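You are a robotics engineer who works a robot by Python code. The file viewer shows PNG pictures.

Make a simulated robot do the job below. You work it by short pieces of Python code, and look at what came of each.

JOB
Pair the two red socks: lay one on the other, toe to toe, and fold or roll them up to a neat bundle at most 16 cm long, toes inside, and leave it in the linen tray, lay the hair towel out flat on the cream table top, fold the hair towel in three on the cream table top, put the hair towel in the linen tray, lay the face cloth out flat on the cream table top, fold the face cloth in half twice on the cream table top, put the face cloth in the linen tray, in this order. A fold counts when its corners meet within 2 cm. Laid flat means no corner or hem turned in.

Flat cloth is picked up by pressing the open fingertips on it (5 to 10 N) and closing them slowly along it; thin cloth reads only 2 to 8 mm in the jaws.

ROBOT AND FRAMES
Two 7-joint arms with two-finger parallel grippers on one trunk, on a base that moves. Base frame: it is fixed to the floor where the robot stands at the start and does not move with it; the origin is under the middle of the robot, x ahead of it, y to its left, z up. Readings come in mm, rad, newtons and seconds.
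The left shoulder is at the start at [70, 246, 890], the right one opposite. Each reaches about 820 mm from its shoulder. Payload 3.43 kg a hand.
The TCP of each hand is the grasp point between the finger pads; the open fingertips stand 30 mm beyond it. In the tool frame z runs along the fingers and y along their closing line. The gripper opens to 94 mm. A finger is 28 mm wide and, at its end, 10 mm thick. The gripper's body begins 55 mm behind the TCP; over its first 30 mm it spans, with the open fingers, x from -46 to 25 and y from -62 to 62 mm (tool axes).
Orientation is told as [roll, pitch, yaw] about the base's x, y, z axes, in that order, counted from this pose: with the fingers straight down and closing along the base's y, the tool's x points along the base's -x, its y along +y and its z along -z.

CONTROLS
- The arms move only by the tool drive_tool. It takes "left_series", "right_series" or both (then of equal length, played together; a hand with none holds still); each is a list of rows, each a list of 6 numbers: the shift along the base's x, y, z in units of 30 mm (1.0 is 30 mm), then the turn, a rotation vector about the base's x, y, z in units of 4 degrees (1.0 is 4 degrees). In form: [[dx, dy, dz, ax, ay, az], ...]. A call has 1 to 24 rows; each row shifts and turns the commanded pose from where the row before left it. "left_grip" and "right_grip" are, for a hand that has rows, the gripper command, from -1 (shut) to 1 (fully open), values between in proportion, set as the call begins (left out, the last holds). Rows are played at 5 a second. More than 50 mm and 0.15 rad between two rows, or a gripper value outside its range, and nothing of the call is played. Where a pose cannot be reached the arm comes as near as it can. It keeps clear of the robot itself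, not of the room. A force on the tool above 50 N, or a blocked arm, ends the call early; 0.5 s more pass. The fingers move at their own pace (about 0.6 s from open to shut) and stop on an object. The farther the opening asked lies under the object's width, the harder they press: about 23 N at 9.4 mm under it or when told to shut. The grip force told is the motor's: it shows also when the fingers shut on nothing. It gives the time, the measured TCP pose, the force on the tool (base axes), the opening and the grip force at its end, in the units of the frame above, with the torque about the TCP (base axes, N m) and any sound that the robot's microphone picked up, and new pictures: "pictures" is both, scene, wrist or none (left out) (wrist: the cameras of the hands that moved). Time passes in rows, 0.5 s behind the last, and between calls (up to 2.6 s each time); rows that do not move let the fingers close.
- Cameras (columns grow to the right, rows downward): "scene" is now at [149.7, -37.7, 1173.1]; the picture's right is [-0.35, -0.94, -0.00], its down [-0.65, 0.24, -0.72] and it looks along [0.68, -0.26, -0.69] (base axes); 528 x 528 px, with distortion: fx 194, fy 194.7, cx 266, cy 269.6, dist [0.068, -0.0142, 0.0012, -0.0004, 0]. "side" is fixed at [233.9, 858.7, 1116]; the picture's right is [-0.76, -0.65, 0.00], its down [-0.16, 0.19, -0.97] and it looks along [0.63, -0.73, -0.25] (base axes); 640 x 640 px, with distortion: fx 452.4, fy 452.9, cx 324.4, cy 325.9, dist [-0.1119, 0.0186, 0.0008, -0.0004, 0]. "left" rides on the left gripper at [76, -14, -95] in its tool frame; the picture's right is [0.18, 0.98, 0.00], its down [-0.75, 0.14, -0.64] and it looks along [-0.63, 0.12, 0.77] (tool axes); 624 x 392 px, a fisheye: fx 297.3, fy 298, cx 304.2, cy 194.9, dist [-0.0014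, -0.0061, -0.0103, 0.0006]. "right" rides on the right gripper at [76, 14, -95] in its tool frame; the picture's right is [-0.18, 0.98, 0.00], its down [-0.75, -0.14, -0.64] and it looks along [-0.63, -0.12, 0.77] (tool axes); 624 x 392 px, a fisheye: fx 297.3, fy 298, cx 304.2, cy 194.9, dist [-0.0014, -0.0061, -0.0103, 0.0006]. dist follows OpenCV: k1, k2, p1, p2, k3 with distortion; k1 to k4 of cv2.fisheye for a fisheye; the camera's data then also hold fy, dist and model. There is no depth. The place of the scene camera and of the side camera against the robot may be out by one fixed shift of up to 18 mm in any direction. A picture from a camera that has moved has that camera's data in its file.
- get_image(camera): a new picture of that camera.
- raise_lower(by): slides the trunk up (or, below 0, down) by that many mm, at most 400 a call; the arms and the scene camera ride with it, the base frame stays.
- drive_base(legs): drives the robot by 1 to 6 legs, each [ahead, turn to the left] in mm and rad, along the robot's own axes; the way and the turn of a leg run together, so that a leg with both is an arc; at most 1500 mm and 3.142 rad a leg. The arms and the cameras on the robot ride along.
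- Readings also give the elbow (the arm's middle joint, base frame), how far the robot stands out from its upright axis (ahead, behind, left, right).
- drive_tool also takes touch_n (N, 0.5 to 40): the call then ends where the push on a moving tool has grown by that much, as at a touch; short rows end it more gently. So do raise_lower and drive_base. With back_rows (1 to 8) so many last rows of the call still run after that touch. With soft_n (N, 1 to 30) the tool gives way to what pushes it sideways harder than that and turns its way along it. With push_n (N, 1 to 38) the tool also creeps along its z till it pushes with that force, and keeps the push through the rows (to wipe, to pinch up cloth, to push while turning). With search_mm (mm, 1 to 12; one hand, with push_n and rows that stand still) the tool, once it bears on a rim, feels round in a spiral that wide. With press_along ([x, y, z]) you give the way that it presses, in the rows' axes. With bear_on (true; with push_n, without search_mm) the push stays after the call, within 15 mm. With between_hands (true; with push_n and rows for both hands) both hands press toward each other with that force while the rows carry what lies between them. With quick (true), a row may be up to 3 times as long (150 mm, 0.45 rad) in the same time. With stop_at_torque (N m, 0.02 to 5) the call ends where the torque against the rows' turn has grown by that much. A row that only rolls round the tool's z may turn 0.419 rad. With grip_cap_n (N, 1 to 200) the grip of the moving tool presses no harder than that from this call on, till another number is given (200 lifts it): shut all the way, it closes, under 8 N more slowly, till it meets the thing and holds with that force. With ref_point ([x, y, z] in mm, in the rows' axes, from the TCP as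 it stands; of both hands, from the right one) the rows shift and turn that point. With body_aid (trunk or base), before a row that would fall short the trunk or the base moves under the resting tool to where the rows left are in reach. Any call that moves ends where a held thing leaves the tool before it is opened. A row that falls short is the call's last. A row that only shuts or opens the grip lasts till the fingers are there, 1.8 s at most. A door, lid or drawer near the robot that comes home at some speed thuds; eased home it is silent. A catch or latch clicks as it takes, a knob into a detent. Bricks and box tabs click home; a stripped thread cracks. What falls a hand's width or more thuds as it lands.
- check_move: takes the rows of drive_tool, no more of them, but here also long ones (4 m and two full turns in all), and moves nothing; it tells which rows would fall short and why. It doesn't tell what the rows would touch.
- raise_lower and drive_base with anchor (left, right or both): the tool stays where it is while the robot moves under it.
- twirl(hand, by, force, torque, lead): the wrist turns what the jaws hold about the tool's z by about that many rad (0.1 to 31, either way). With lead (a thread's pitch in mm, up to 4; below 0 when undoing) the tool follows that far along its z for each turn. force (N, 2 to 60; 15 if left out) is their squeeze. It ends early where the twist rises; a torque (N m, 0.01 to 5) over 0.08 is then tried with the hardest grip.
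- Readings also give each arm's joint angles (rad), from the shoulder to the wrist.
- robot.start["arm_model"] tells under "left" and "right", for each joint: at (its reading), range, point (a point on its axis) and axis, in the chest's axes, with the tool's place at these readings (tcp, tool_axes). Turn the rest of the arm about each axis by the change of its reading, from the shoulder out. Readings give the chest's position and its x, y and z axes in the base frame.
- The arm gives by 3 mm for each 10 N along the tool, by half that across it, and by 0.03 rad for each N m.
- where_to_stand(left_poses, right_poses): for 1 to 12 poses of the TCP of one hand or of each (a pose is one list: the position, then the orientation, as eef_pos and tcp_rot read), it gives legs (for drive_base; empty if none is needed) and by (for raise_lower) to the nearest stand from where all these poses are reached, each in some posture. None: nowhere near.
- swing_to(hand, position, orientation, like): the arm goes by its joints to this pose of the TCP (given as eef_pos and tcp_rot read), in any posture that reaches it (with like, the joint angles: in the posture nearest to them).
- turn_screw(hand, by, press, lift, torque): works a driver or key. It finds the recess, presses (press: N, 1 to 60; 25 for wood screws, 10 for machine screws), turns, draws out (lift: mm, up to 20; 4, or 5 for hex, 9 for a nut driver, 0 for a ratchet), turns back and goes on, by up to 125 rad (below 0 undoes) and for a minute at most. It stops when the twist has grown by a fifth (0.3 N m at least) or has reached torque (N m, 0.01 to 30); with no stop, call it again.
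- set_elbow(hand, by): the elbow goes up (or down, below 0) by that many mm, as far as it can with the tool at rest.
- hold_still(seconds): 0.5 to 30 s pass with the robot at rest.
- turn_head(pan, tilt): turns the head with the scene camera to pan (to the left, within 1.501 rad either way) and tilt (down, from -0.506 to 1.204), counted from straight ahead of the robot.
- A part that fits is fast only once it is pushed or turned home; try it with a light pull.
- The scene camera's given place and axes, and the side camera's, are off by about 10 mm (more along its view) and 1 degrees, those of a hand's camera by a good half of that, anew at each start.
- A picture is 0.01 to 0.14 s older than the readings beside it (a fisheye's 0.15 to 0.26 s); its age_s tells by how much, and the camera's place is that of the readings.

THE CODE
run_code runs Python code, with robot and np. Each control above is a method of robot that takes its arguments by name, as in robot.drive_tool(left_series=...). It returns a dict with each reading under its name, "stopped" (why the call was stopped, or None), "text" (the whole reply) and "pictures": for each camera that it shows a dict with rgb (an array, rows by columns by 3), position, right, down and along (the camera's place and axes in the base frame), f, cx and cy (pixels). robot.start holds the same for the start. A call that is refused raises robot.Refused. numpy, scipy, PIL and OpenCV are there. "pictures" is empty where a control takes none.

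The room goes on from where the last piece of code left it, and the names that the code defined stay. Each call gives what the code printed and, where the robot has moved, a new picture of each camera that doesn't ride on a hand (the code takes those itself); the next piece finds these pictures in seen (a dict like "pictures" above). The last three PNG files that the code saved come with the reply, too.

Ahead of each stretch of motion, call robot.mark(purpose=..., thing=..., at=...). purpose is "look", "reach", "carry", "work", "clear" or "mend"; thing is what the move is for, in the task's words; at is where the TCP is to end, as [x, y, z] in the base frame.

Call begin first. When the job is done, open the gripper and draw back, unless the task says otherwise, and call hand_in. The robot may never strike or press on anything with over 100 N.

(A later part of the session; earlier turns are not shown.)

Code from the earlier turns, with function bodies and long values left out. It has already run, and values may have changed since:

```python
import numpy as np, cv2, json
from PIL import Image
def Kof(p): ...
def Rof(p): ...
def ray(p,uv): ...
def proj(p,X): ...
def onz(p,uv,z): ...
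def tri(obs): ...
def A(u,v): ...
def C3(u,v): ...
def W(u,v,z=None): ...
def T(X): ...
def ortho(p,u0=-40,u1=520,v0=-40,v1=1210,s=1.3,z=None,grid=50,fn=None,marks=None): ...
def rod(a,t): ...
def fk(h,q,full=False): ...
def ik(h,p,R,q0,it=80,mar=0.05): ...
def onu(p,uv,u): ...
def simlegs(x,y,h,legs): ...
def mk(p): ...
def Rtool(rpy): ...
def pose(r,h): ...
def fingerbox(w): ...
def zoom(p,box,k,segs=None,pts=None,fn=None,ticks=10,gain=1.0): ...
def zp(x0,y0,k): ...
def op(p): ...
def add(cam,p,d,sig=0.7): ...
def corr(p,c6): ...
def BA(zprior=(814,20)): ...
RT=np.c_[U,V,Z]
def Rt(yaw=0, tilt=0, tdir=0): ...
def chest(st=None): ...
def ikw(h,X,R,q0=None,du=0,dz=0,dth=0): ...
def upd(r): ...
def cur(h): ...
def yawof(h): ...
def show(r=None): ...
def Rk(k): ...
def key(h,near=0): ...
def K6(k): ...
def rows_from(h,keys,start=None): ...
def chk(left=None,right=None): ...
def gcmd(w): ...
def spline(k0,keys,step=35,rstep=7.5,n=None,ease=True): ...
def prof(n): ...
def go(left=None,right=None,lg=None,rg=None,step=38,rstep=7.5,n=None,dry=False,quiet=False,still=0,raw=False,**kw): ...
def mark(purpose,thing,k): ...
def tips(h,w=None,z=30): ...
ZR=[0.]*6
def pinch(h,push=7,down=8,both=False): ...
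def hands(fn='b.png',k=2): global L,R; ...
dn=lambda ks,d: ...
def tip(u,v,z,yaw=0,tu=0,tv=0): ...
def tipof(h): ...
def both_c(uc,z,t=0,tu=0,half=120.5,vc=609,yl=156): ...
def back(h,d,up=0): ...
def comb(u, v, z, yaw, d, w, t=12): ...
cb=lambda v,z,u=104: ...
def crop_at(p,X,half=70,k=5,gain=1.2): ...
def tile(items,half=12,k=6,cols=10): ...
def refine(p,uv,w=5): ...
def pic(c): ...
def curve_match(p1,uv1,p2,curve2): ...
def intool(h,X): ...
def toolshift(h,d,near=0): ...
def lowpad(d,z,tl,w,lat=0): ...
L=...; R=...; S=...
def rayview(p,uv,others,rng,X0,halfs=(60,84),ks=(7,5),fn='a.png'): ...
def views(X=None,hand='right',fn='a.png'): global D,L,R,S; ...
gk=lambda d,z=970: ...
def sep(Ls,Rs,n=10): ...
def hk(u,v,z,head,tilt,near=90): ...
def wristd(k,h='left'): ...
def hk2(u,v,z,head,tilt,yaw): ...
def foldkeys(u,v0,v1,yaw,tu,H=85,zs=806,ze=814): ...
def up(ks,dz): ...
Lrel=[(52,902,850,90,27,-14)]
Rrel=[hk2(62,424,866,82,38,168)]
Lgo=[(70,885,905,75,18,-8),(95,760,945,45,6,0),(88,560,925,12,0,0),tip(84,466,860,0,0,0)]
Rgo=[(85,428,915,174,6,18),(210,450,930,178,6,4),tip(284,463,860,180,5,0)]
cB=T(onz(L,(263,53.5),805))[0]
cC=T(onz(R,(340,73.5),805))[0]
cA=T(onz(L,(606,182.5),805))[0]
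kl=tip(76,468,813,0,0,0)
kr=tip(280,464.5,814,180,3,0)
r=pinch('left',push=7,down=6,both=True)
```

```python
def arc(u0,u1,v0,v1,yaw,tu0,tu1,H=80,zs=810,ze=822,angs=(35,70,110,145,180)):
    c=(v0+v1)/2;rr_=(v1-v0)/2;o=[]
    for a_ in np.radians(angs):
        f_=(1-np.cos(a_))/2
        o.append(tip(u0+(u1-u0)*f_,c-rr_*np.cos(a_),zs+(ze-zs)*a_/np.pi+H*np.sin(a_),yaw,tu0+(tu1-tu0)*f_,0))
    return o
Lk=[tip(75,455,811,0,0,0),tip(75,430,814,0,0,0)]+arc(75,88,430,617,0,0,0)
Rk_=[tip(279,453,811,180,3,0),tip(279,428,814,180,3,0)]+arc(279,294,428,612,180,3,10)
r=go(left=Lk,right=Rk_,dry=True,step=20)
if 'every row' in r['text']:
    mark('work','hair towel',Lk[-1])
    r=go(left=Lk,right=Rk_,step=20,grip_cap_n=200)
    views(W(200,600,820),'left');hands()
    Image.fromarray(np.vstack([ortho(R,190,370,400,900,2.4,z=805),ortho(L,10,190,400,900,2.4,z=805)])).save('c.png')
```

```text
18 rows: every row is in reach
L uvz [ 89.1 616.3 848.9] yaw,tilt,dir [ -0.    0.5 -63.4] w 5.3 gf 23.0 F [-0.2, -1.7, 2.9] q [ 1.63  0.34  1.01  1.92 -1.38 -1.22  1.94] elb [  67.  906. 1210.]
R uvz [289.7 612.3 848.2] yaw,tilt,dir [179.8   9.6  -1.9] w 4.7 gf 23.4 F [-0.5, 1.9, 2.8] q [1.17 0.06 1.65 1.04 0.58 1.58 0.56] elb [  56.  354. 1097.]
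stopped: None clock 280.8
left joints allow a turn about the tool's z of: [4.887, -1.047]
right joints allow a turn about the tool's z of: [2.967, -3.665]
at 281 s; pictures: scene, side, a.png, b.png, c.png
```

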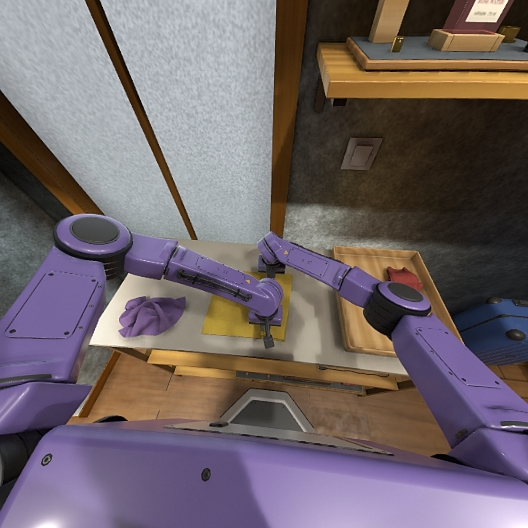

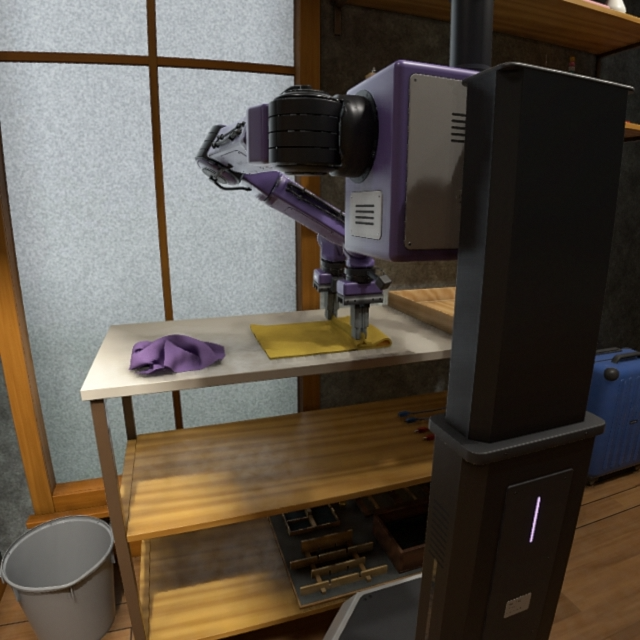

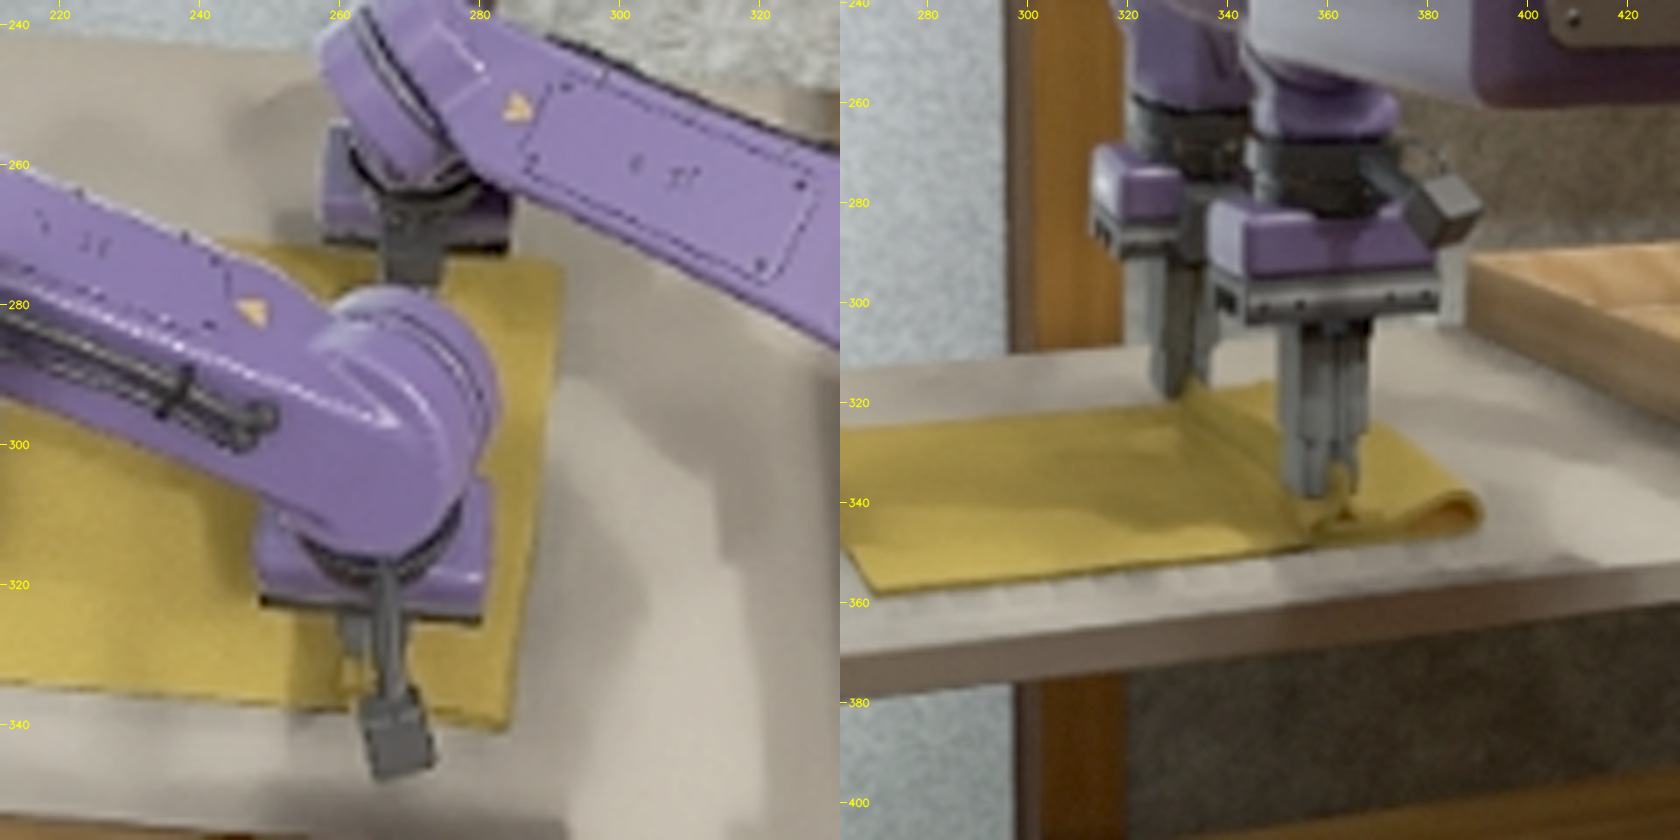

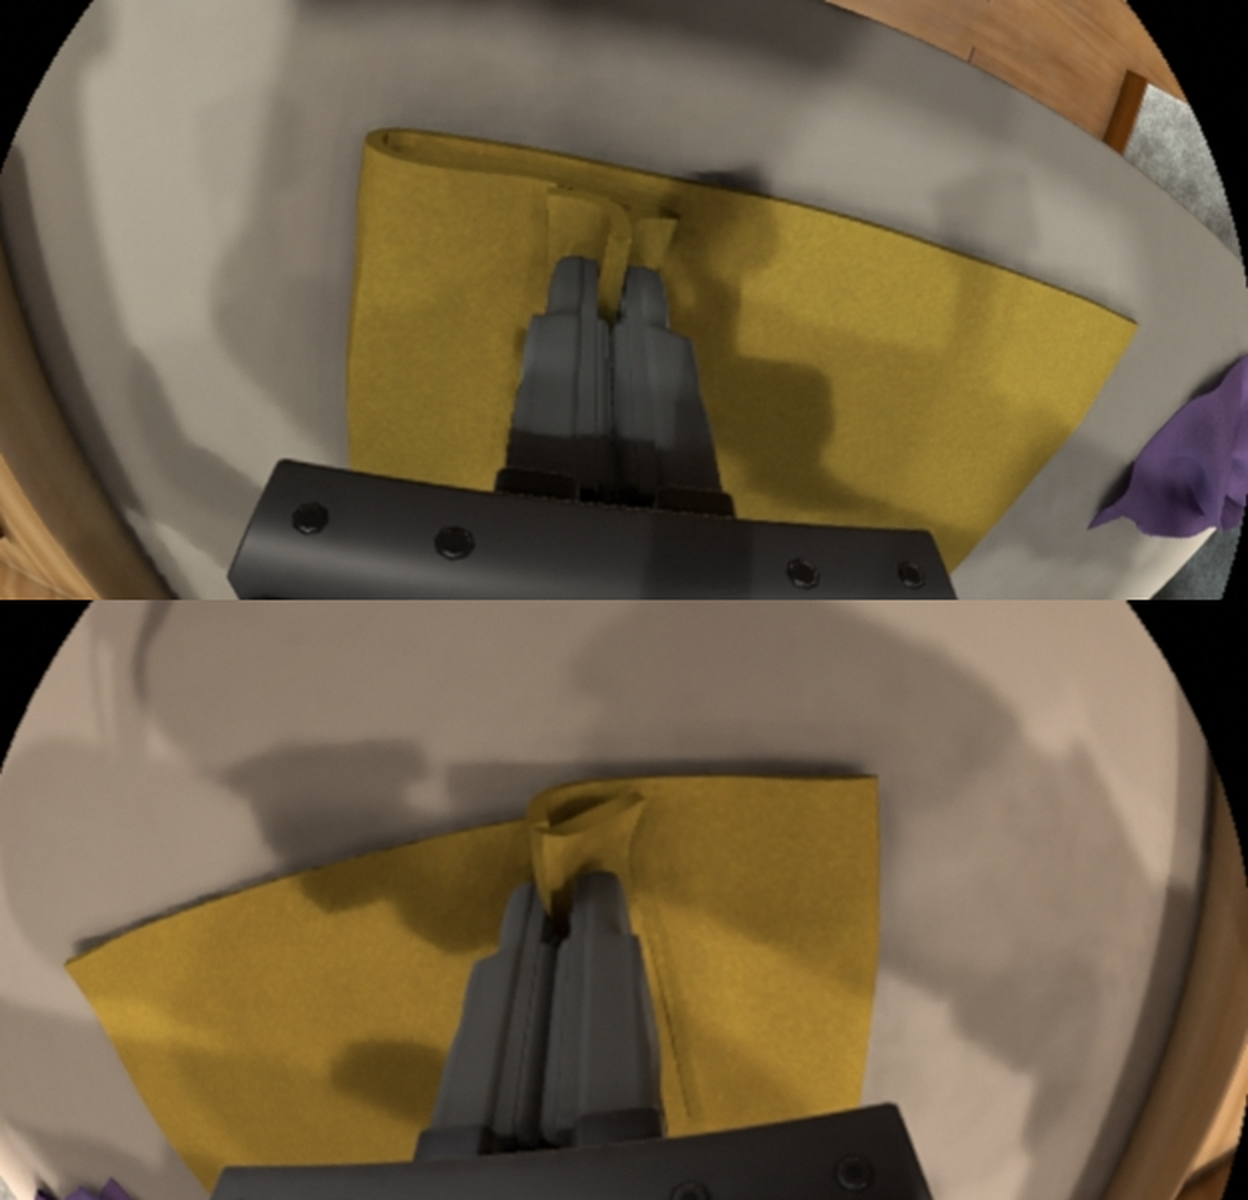

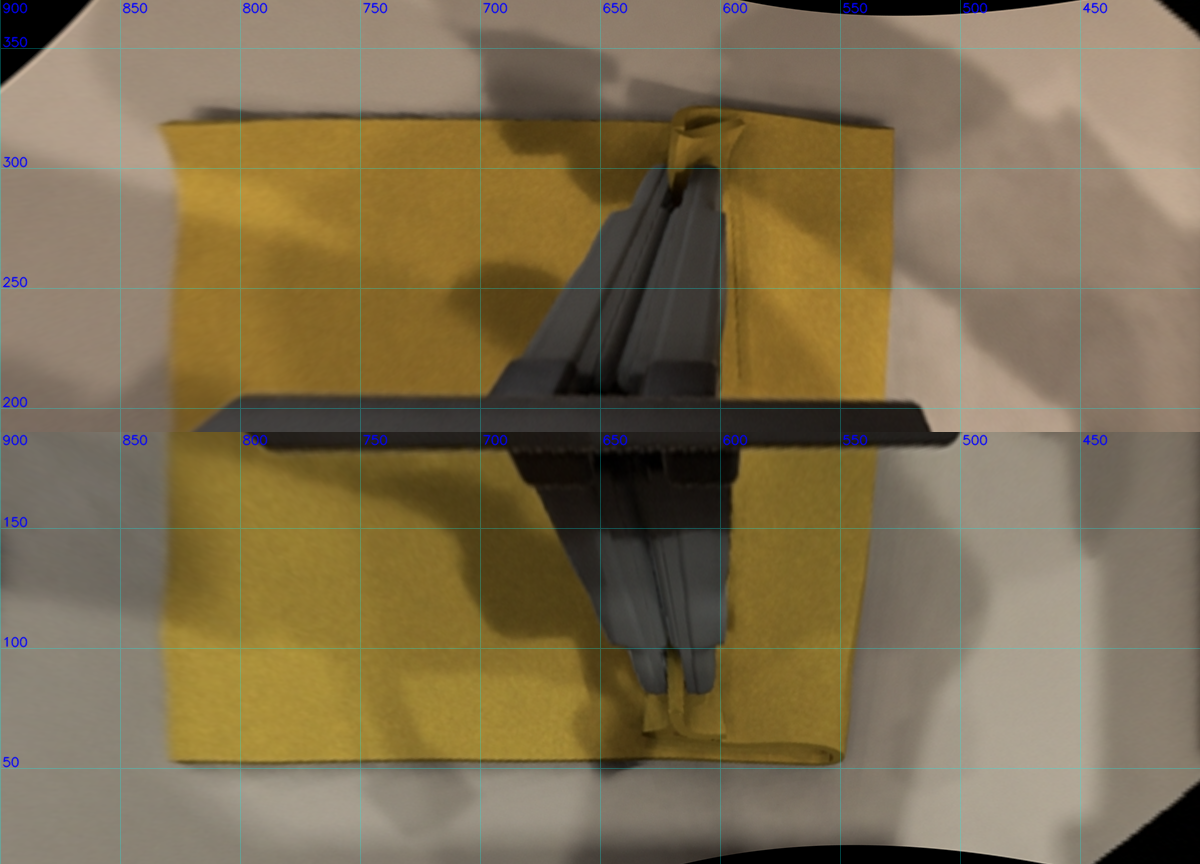

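```python
bk=[(608,850,0),(560,884,0),(500,880,4),(462,850,6)]
fw=[(497,856,0),(548,858,-10),(594,843,-16),(621,825,-18)]
Lk=[tip(u_,v_,z_,0,0,tv) for u_,(v_,z_,tv) in zip([88,86,84,83],bk)];Rk_=[tip(u_,v_-2,z_,180,tu,tv) for u_,tu,(v_,z_,tv) in zip([293,290,288,287],[10,9,8,8],bk)]
Lf=[tip(84,v_,z_,0,0,tv) for (v_,z_,tv) in fw];Rf=[tip(288,v_-1,z_,180,tu,tv) for tu,(v_,z_,tv) in zip([9,11,13,14],fw)]
r=go(left=Lk+Lf,right=Rk_+Rf,dry=True,step=20)
if 'every row' in r['text']:
    mark('mend','hair towel',Lf[-1])
    r=go(left=Lk+Lf,right=Rk_+Rf,step=20)
    views(W(200,600,820),'left');hands()
    Image.fromarray(np.vstack([ortho(R,190,370,400,900,2.4,z=805),ortho(L,10,190,400,900,2.4,z=805)])).save('c.png')
```

```text
22 rows: every row is in reach
L uvz [ 84.9 630.9 853.2] yaw,tilt,dir [ -0.1  17.8 -90.5] w 5.2 gf 22.6 F [0.0, 0.2, 0.1] q [ 1.57  0.62  1.04  2.06 -1.56 -0.93  1.73] elb [  36.  981. 1191.]
R uvz [281.8 628.3 852.6] yaw,tilt,dir [-179.8   22.9  -51.9] w 4.6 gf 23.2 F [0.7, -0.5, 0.7] q [ 1.26 -0.17  1.44  0.84  0.46  1.78  0.56] elb [  51.  420. 1121.]
stopped: None clock 285.8
left joints allow a turn about the tool's z of: [4.712, -1.222]
right joints allow a turn about the tool's z of: [2.793, -3.665]
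at 286 s; pictures: scene, side, a.png, b.png, c.png
```

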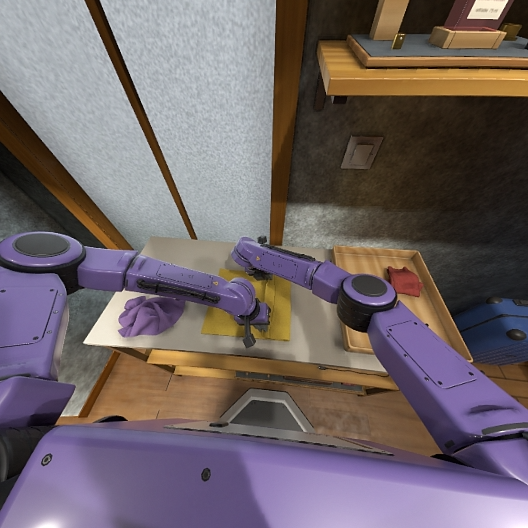

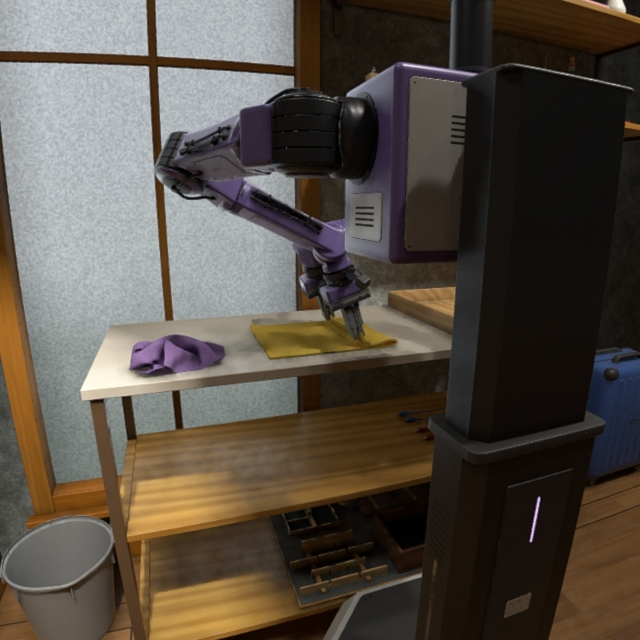

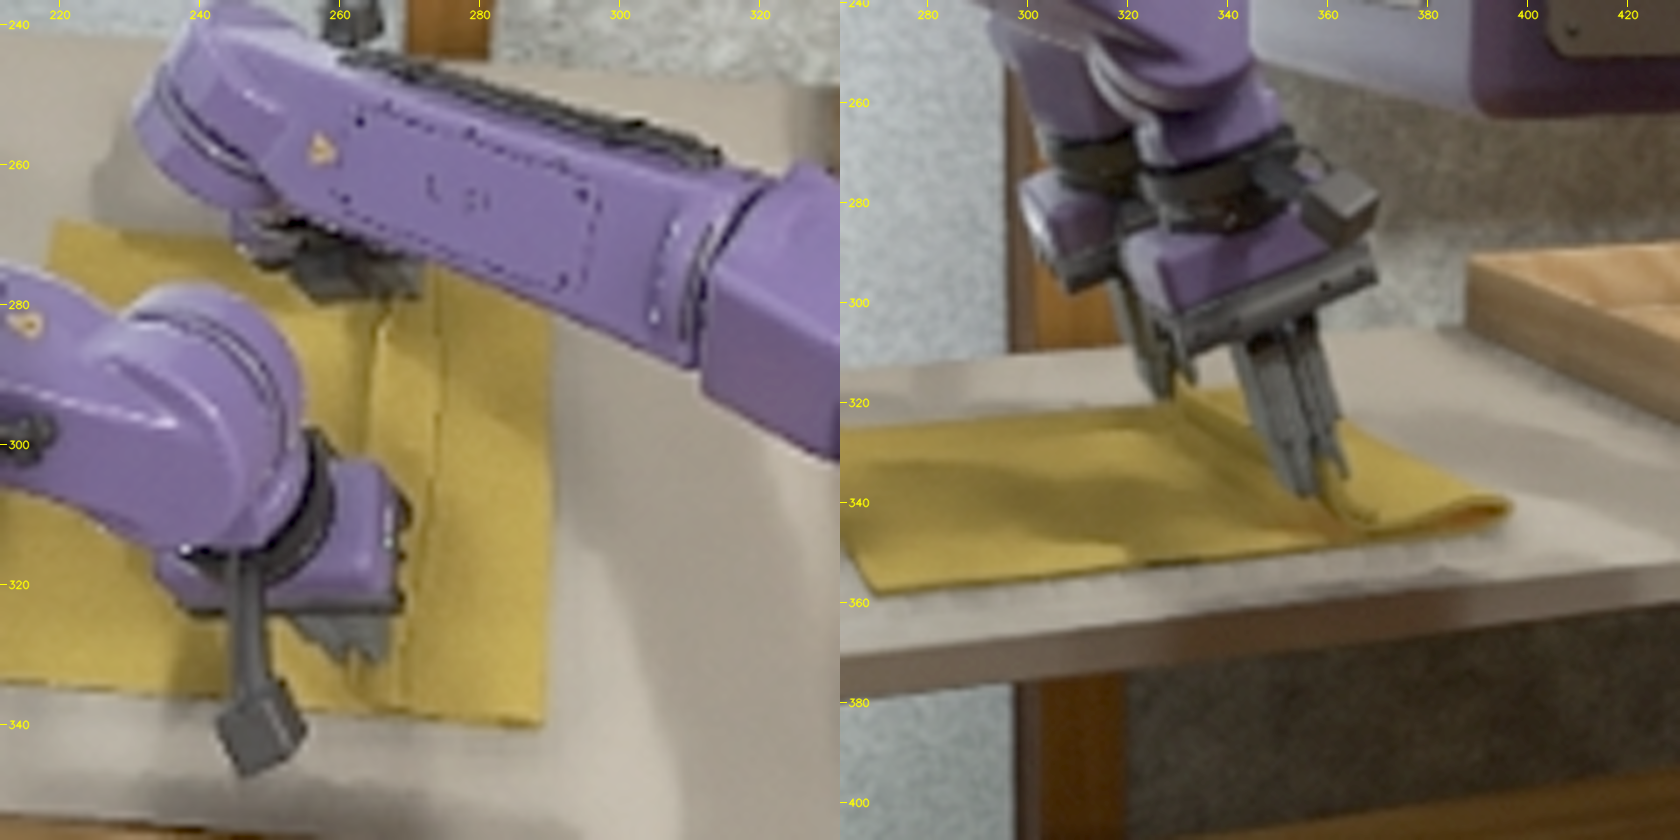

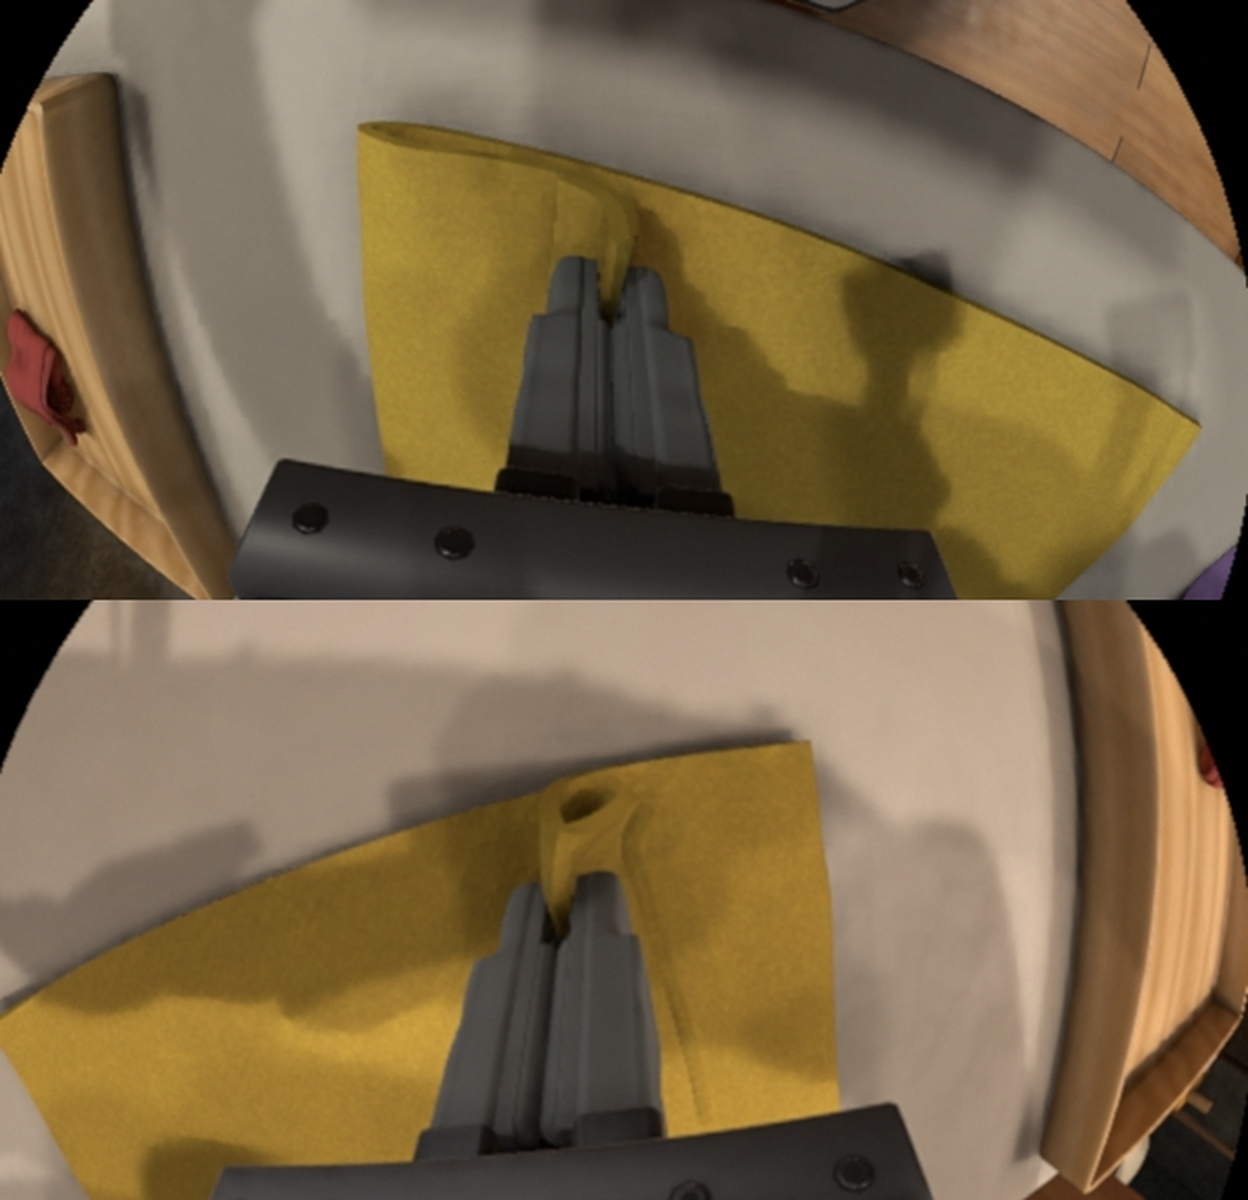

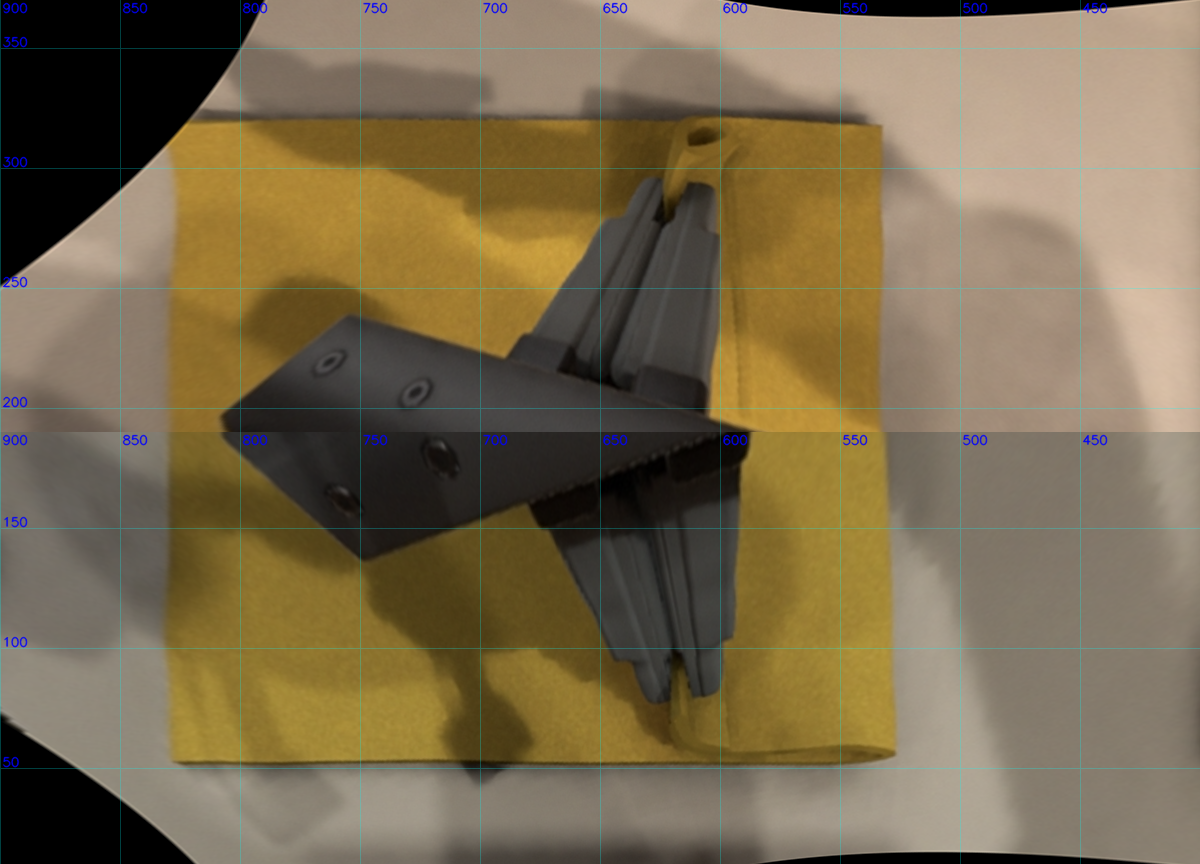

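```python
cl=comb(84,581,819,0,(0,1),66,4);cr=comb(288,581,819,180,(0,1),66,4);cr[4]+=10;cr[0]-=5
print(cl.round(1),cr.round(1))
mark('clear','hair towel',cl)
r=upd(robot.drive_tool(left_series=[ZR]*2,right_series=[ZR]*2,left_grip=gcmd(66),right_grip=gcmd(66)))
views(W(200,600,820),'left');hands()
print(tips('left').round(),tips('right').round())
```

```text
[ 84.  611.8 851.7   0.    0.    4. ] [283.  611.8 851.7 180.   10.    4. ]
[[ 99. 589. 835.]
 [ 99. 579. 838.]
 [ 71. 589. 835.]
 [ 71. 579. 838.]
 [ 99. 652. 814.]
 [ 99. 661. 811.]
 [ 71. 652. 815.]
 [ 71. 661. 811.]] [[277. 651. 811.]
 [277. 660. 808.]
 [304. 652. 818.]
 [304. 661. 815.]
 [274. 588. 831.]
 [274. 579. 834.]
 [302. 589. 838.]
 [301. 580. 841.]]
at 288 s; pictures: scene, side, a.png, b.png
```

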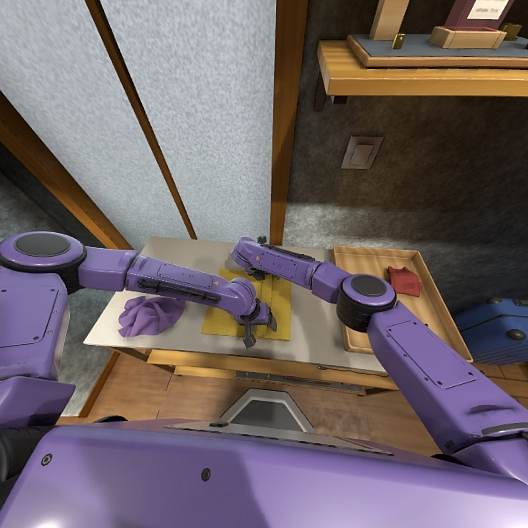

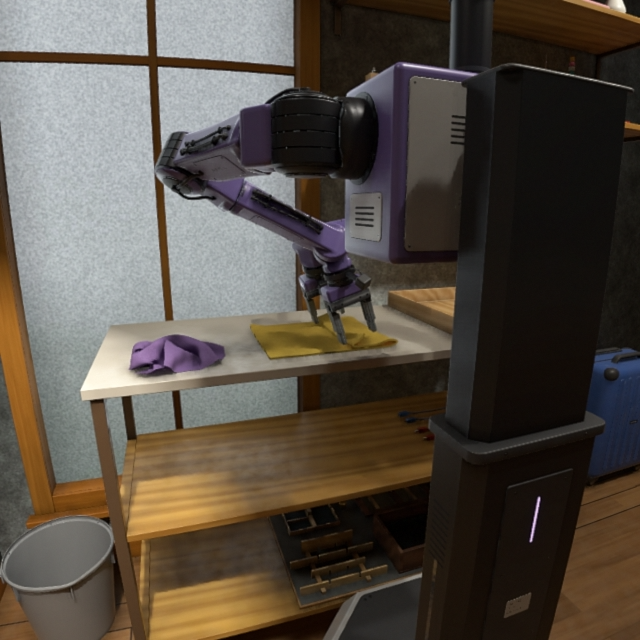

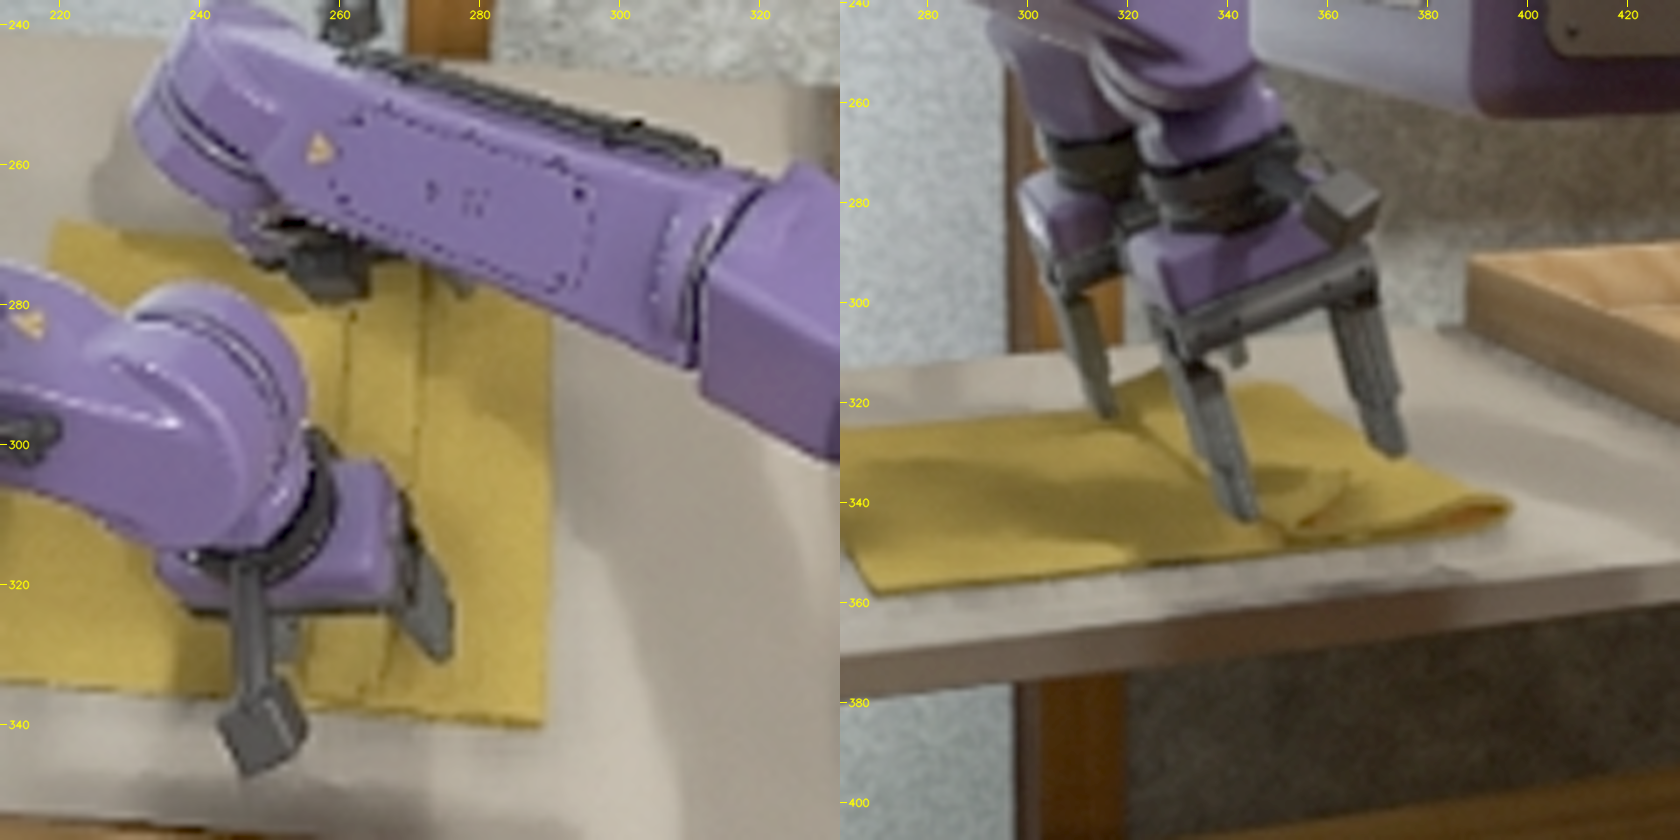

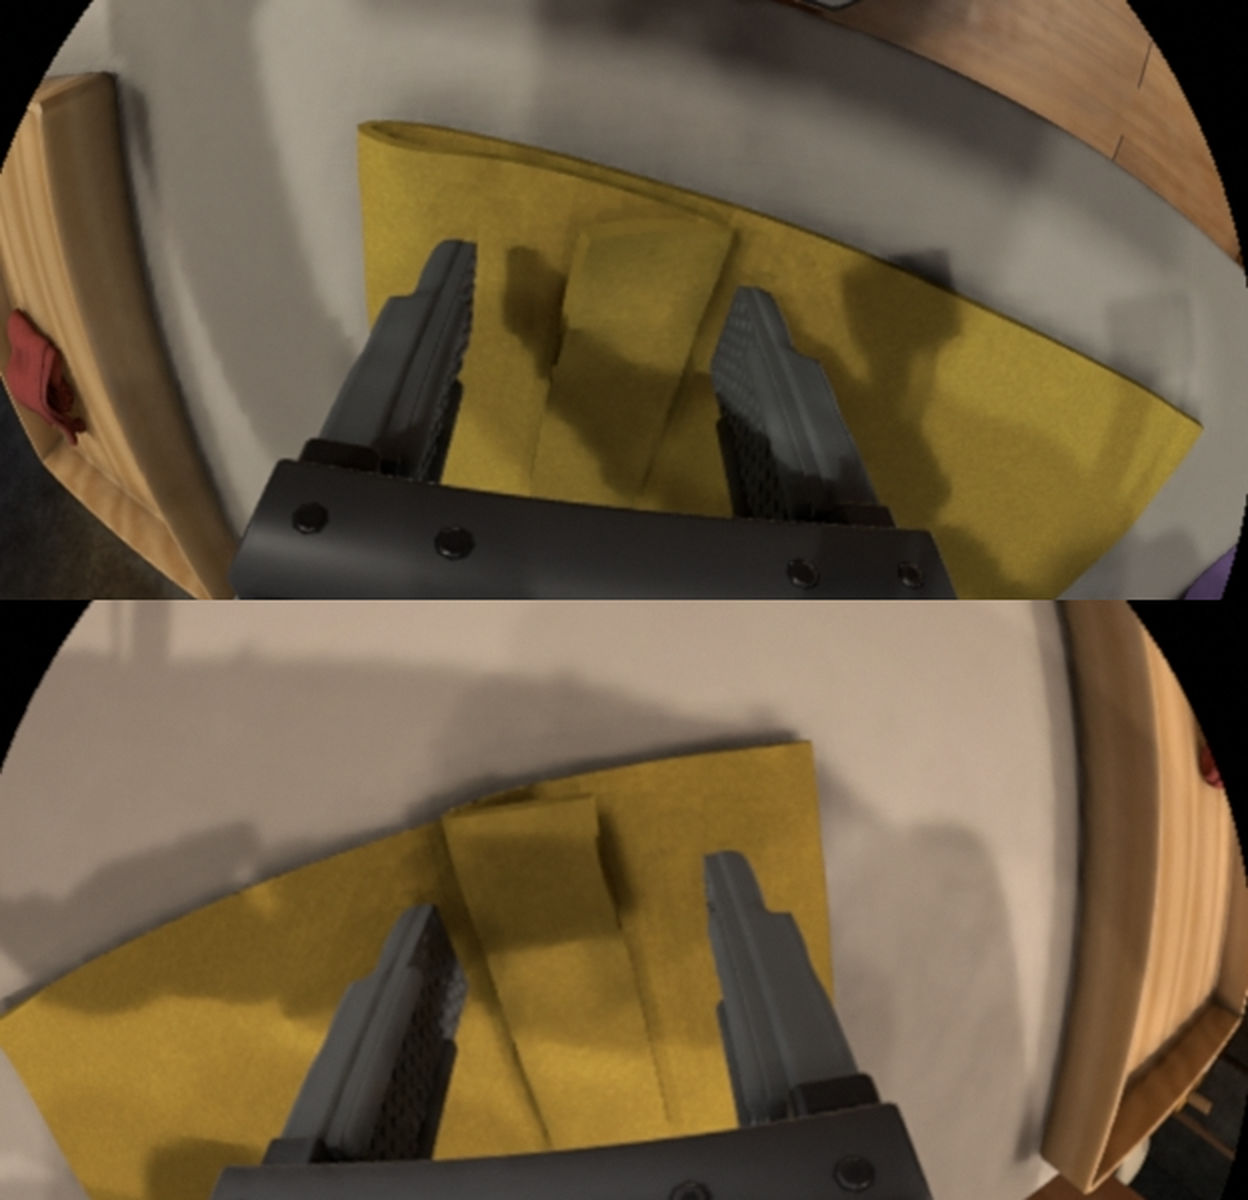

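```python
def comb2(u,v,z,yaw,d,w,t,tu=0):
    k=comb(u,v,z,yaw,d,w,t);zt=RT.T@Rk(k)[:,2];p=k[:3]+30*zt
    return tip(p[0],p[1],p[2]+10*np.sin(np.radians(abs(tu))),yaw,k[4]+tu,k[5])
Lk=[comb2(88,588,822,0,(0,1),66,2),comb2(88,597,813.5,0,(0,1),66,12)];Rk_=[comb2(284,588,822,180,(0,1),66,2,10),comb2(284,597,813.5,180,(0,1),66,12,8)]
Lc=[comb2(88,645,813.5,0,(0,1),66,12),comb2(88,696,812.5,0,(0,1),66,12)];Rc=[comb2(284,645,813.5,180,(0,1),66,12,8),comb2(284,696,812.5,180,(0,1),66,12,10)]
r=go(left=Lk+Lc,right=Rk_+Rc,dry=True,step=14)
if 'every row' in r['text']:
    mark('work','hair towel',Lc[-1])
    r=go(left=Lk+Lc,right=Rk_+Rc,step=14,rstep=6)
    views(W(200,650,820),'left');hands()
    Image.fromarray(np.vstack([ortho(R,190,370,400,900,2.4,z=808),ortho(L,10,190,400,900,2.4,z=808)])).save('c.png')
```

```text
14 rows: every row is in reach
L uvz [ 86.8 722.8 850.6] yaw,tilt,dir [ 0.1 12.2 90.6] w 65.9 gf 0.1 F [0.6, -0.1, 0.0] q [ 1.75  0.49  0.86  2.04 -1.34 -1.36  1.93] elb [  48.  954. 1232.]
R uvz [279.6 721.8 851.3] yaw,tilt,dir [-179.9   15.5   51.2] w 65.9 gf 0.1 F [0.0, -0.2, 0.6] q [ 1.12 -0.18  1.77  0.8   0.64  1.4   0.58] elb [  42.  422. 1088.]
stopped: None clock 290.9
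left joints allow a turn about the tool's z of: [4.887, -1.047]
right joints allow a turn about the tool's z of: [2.618, -3.665]
at 291 s; pictures: scene, side, a.png, b.png, c.png
```

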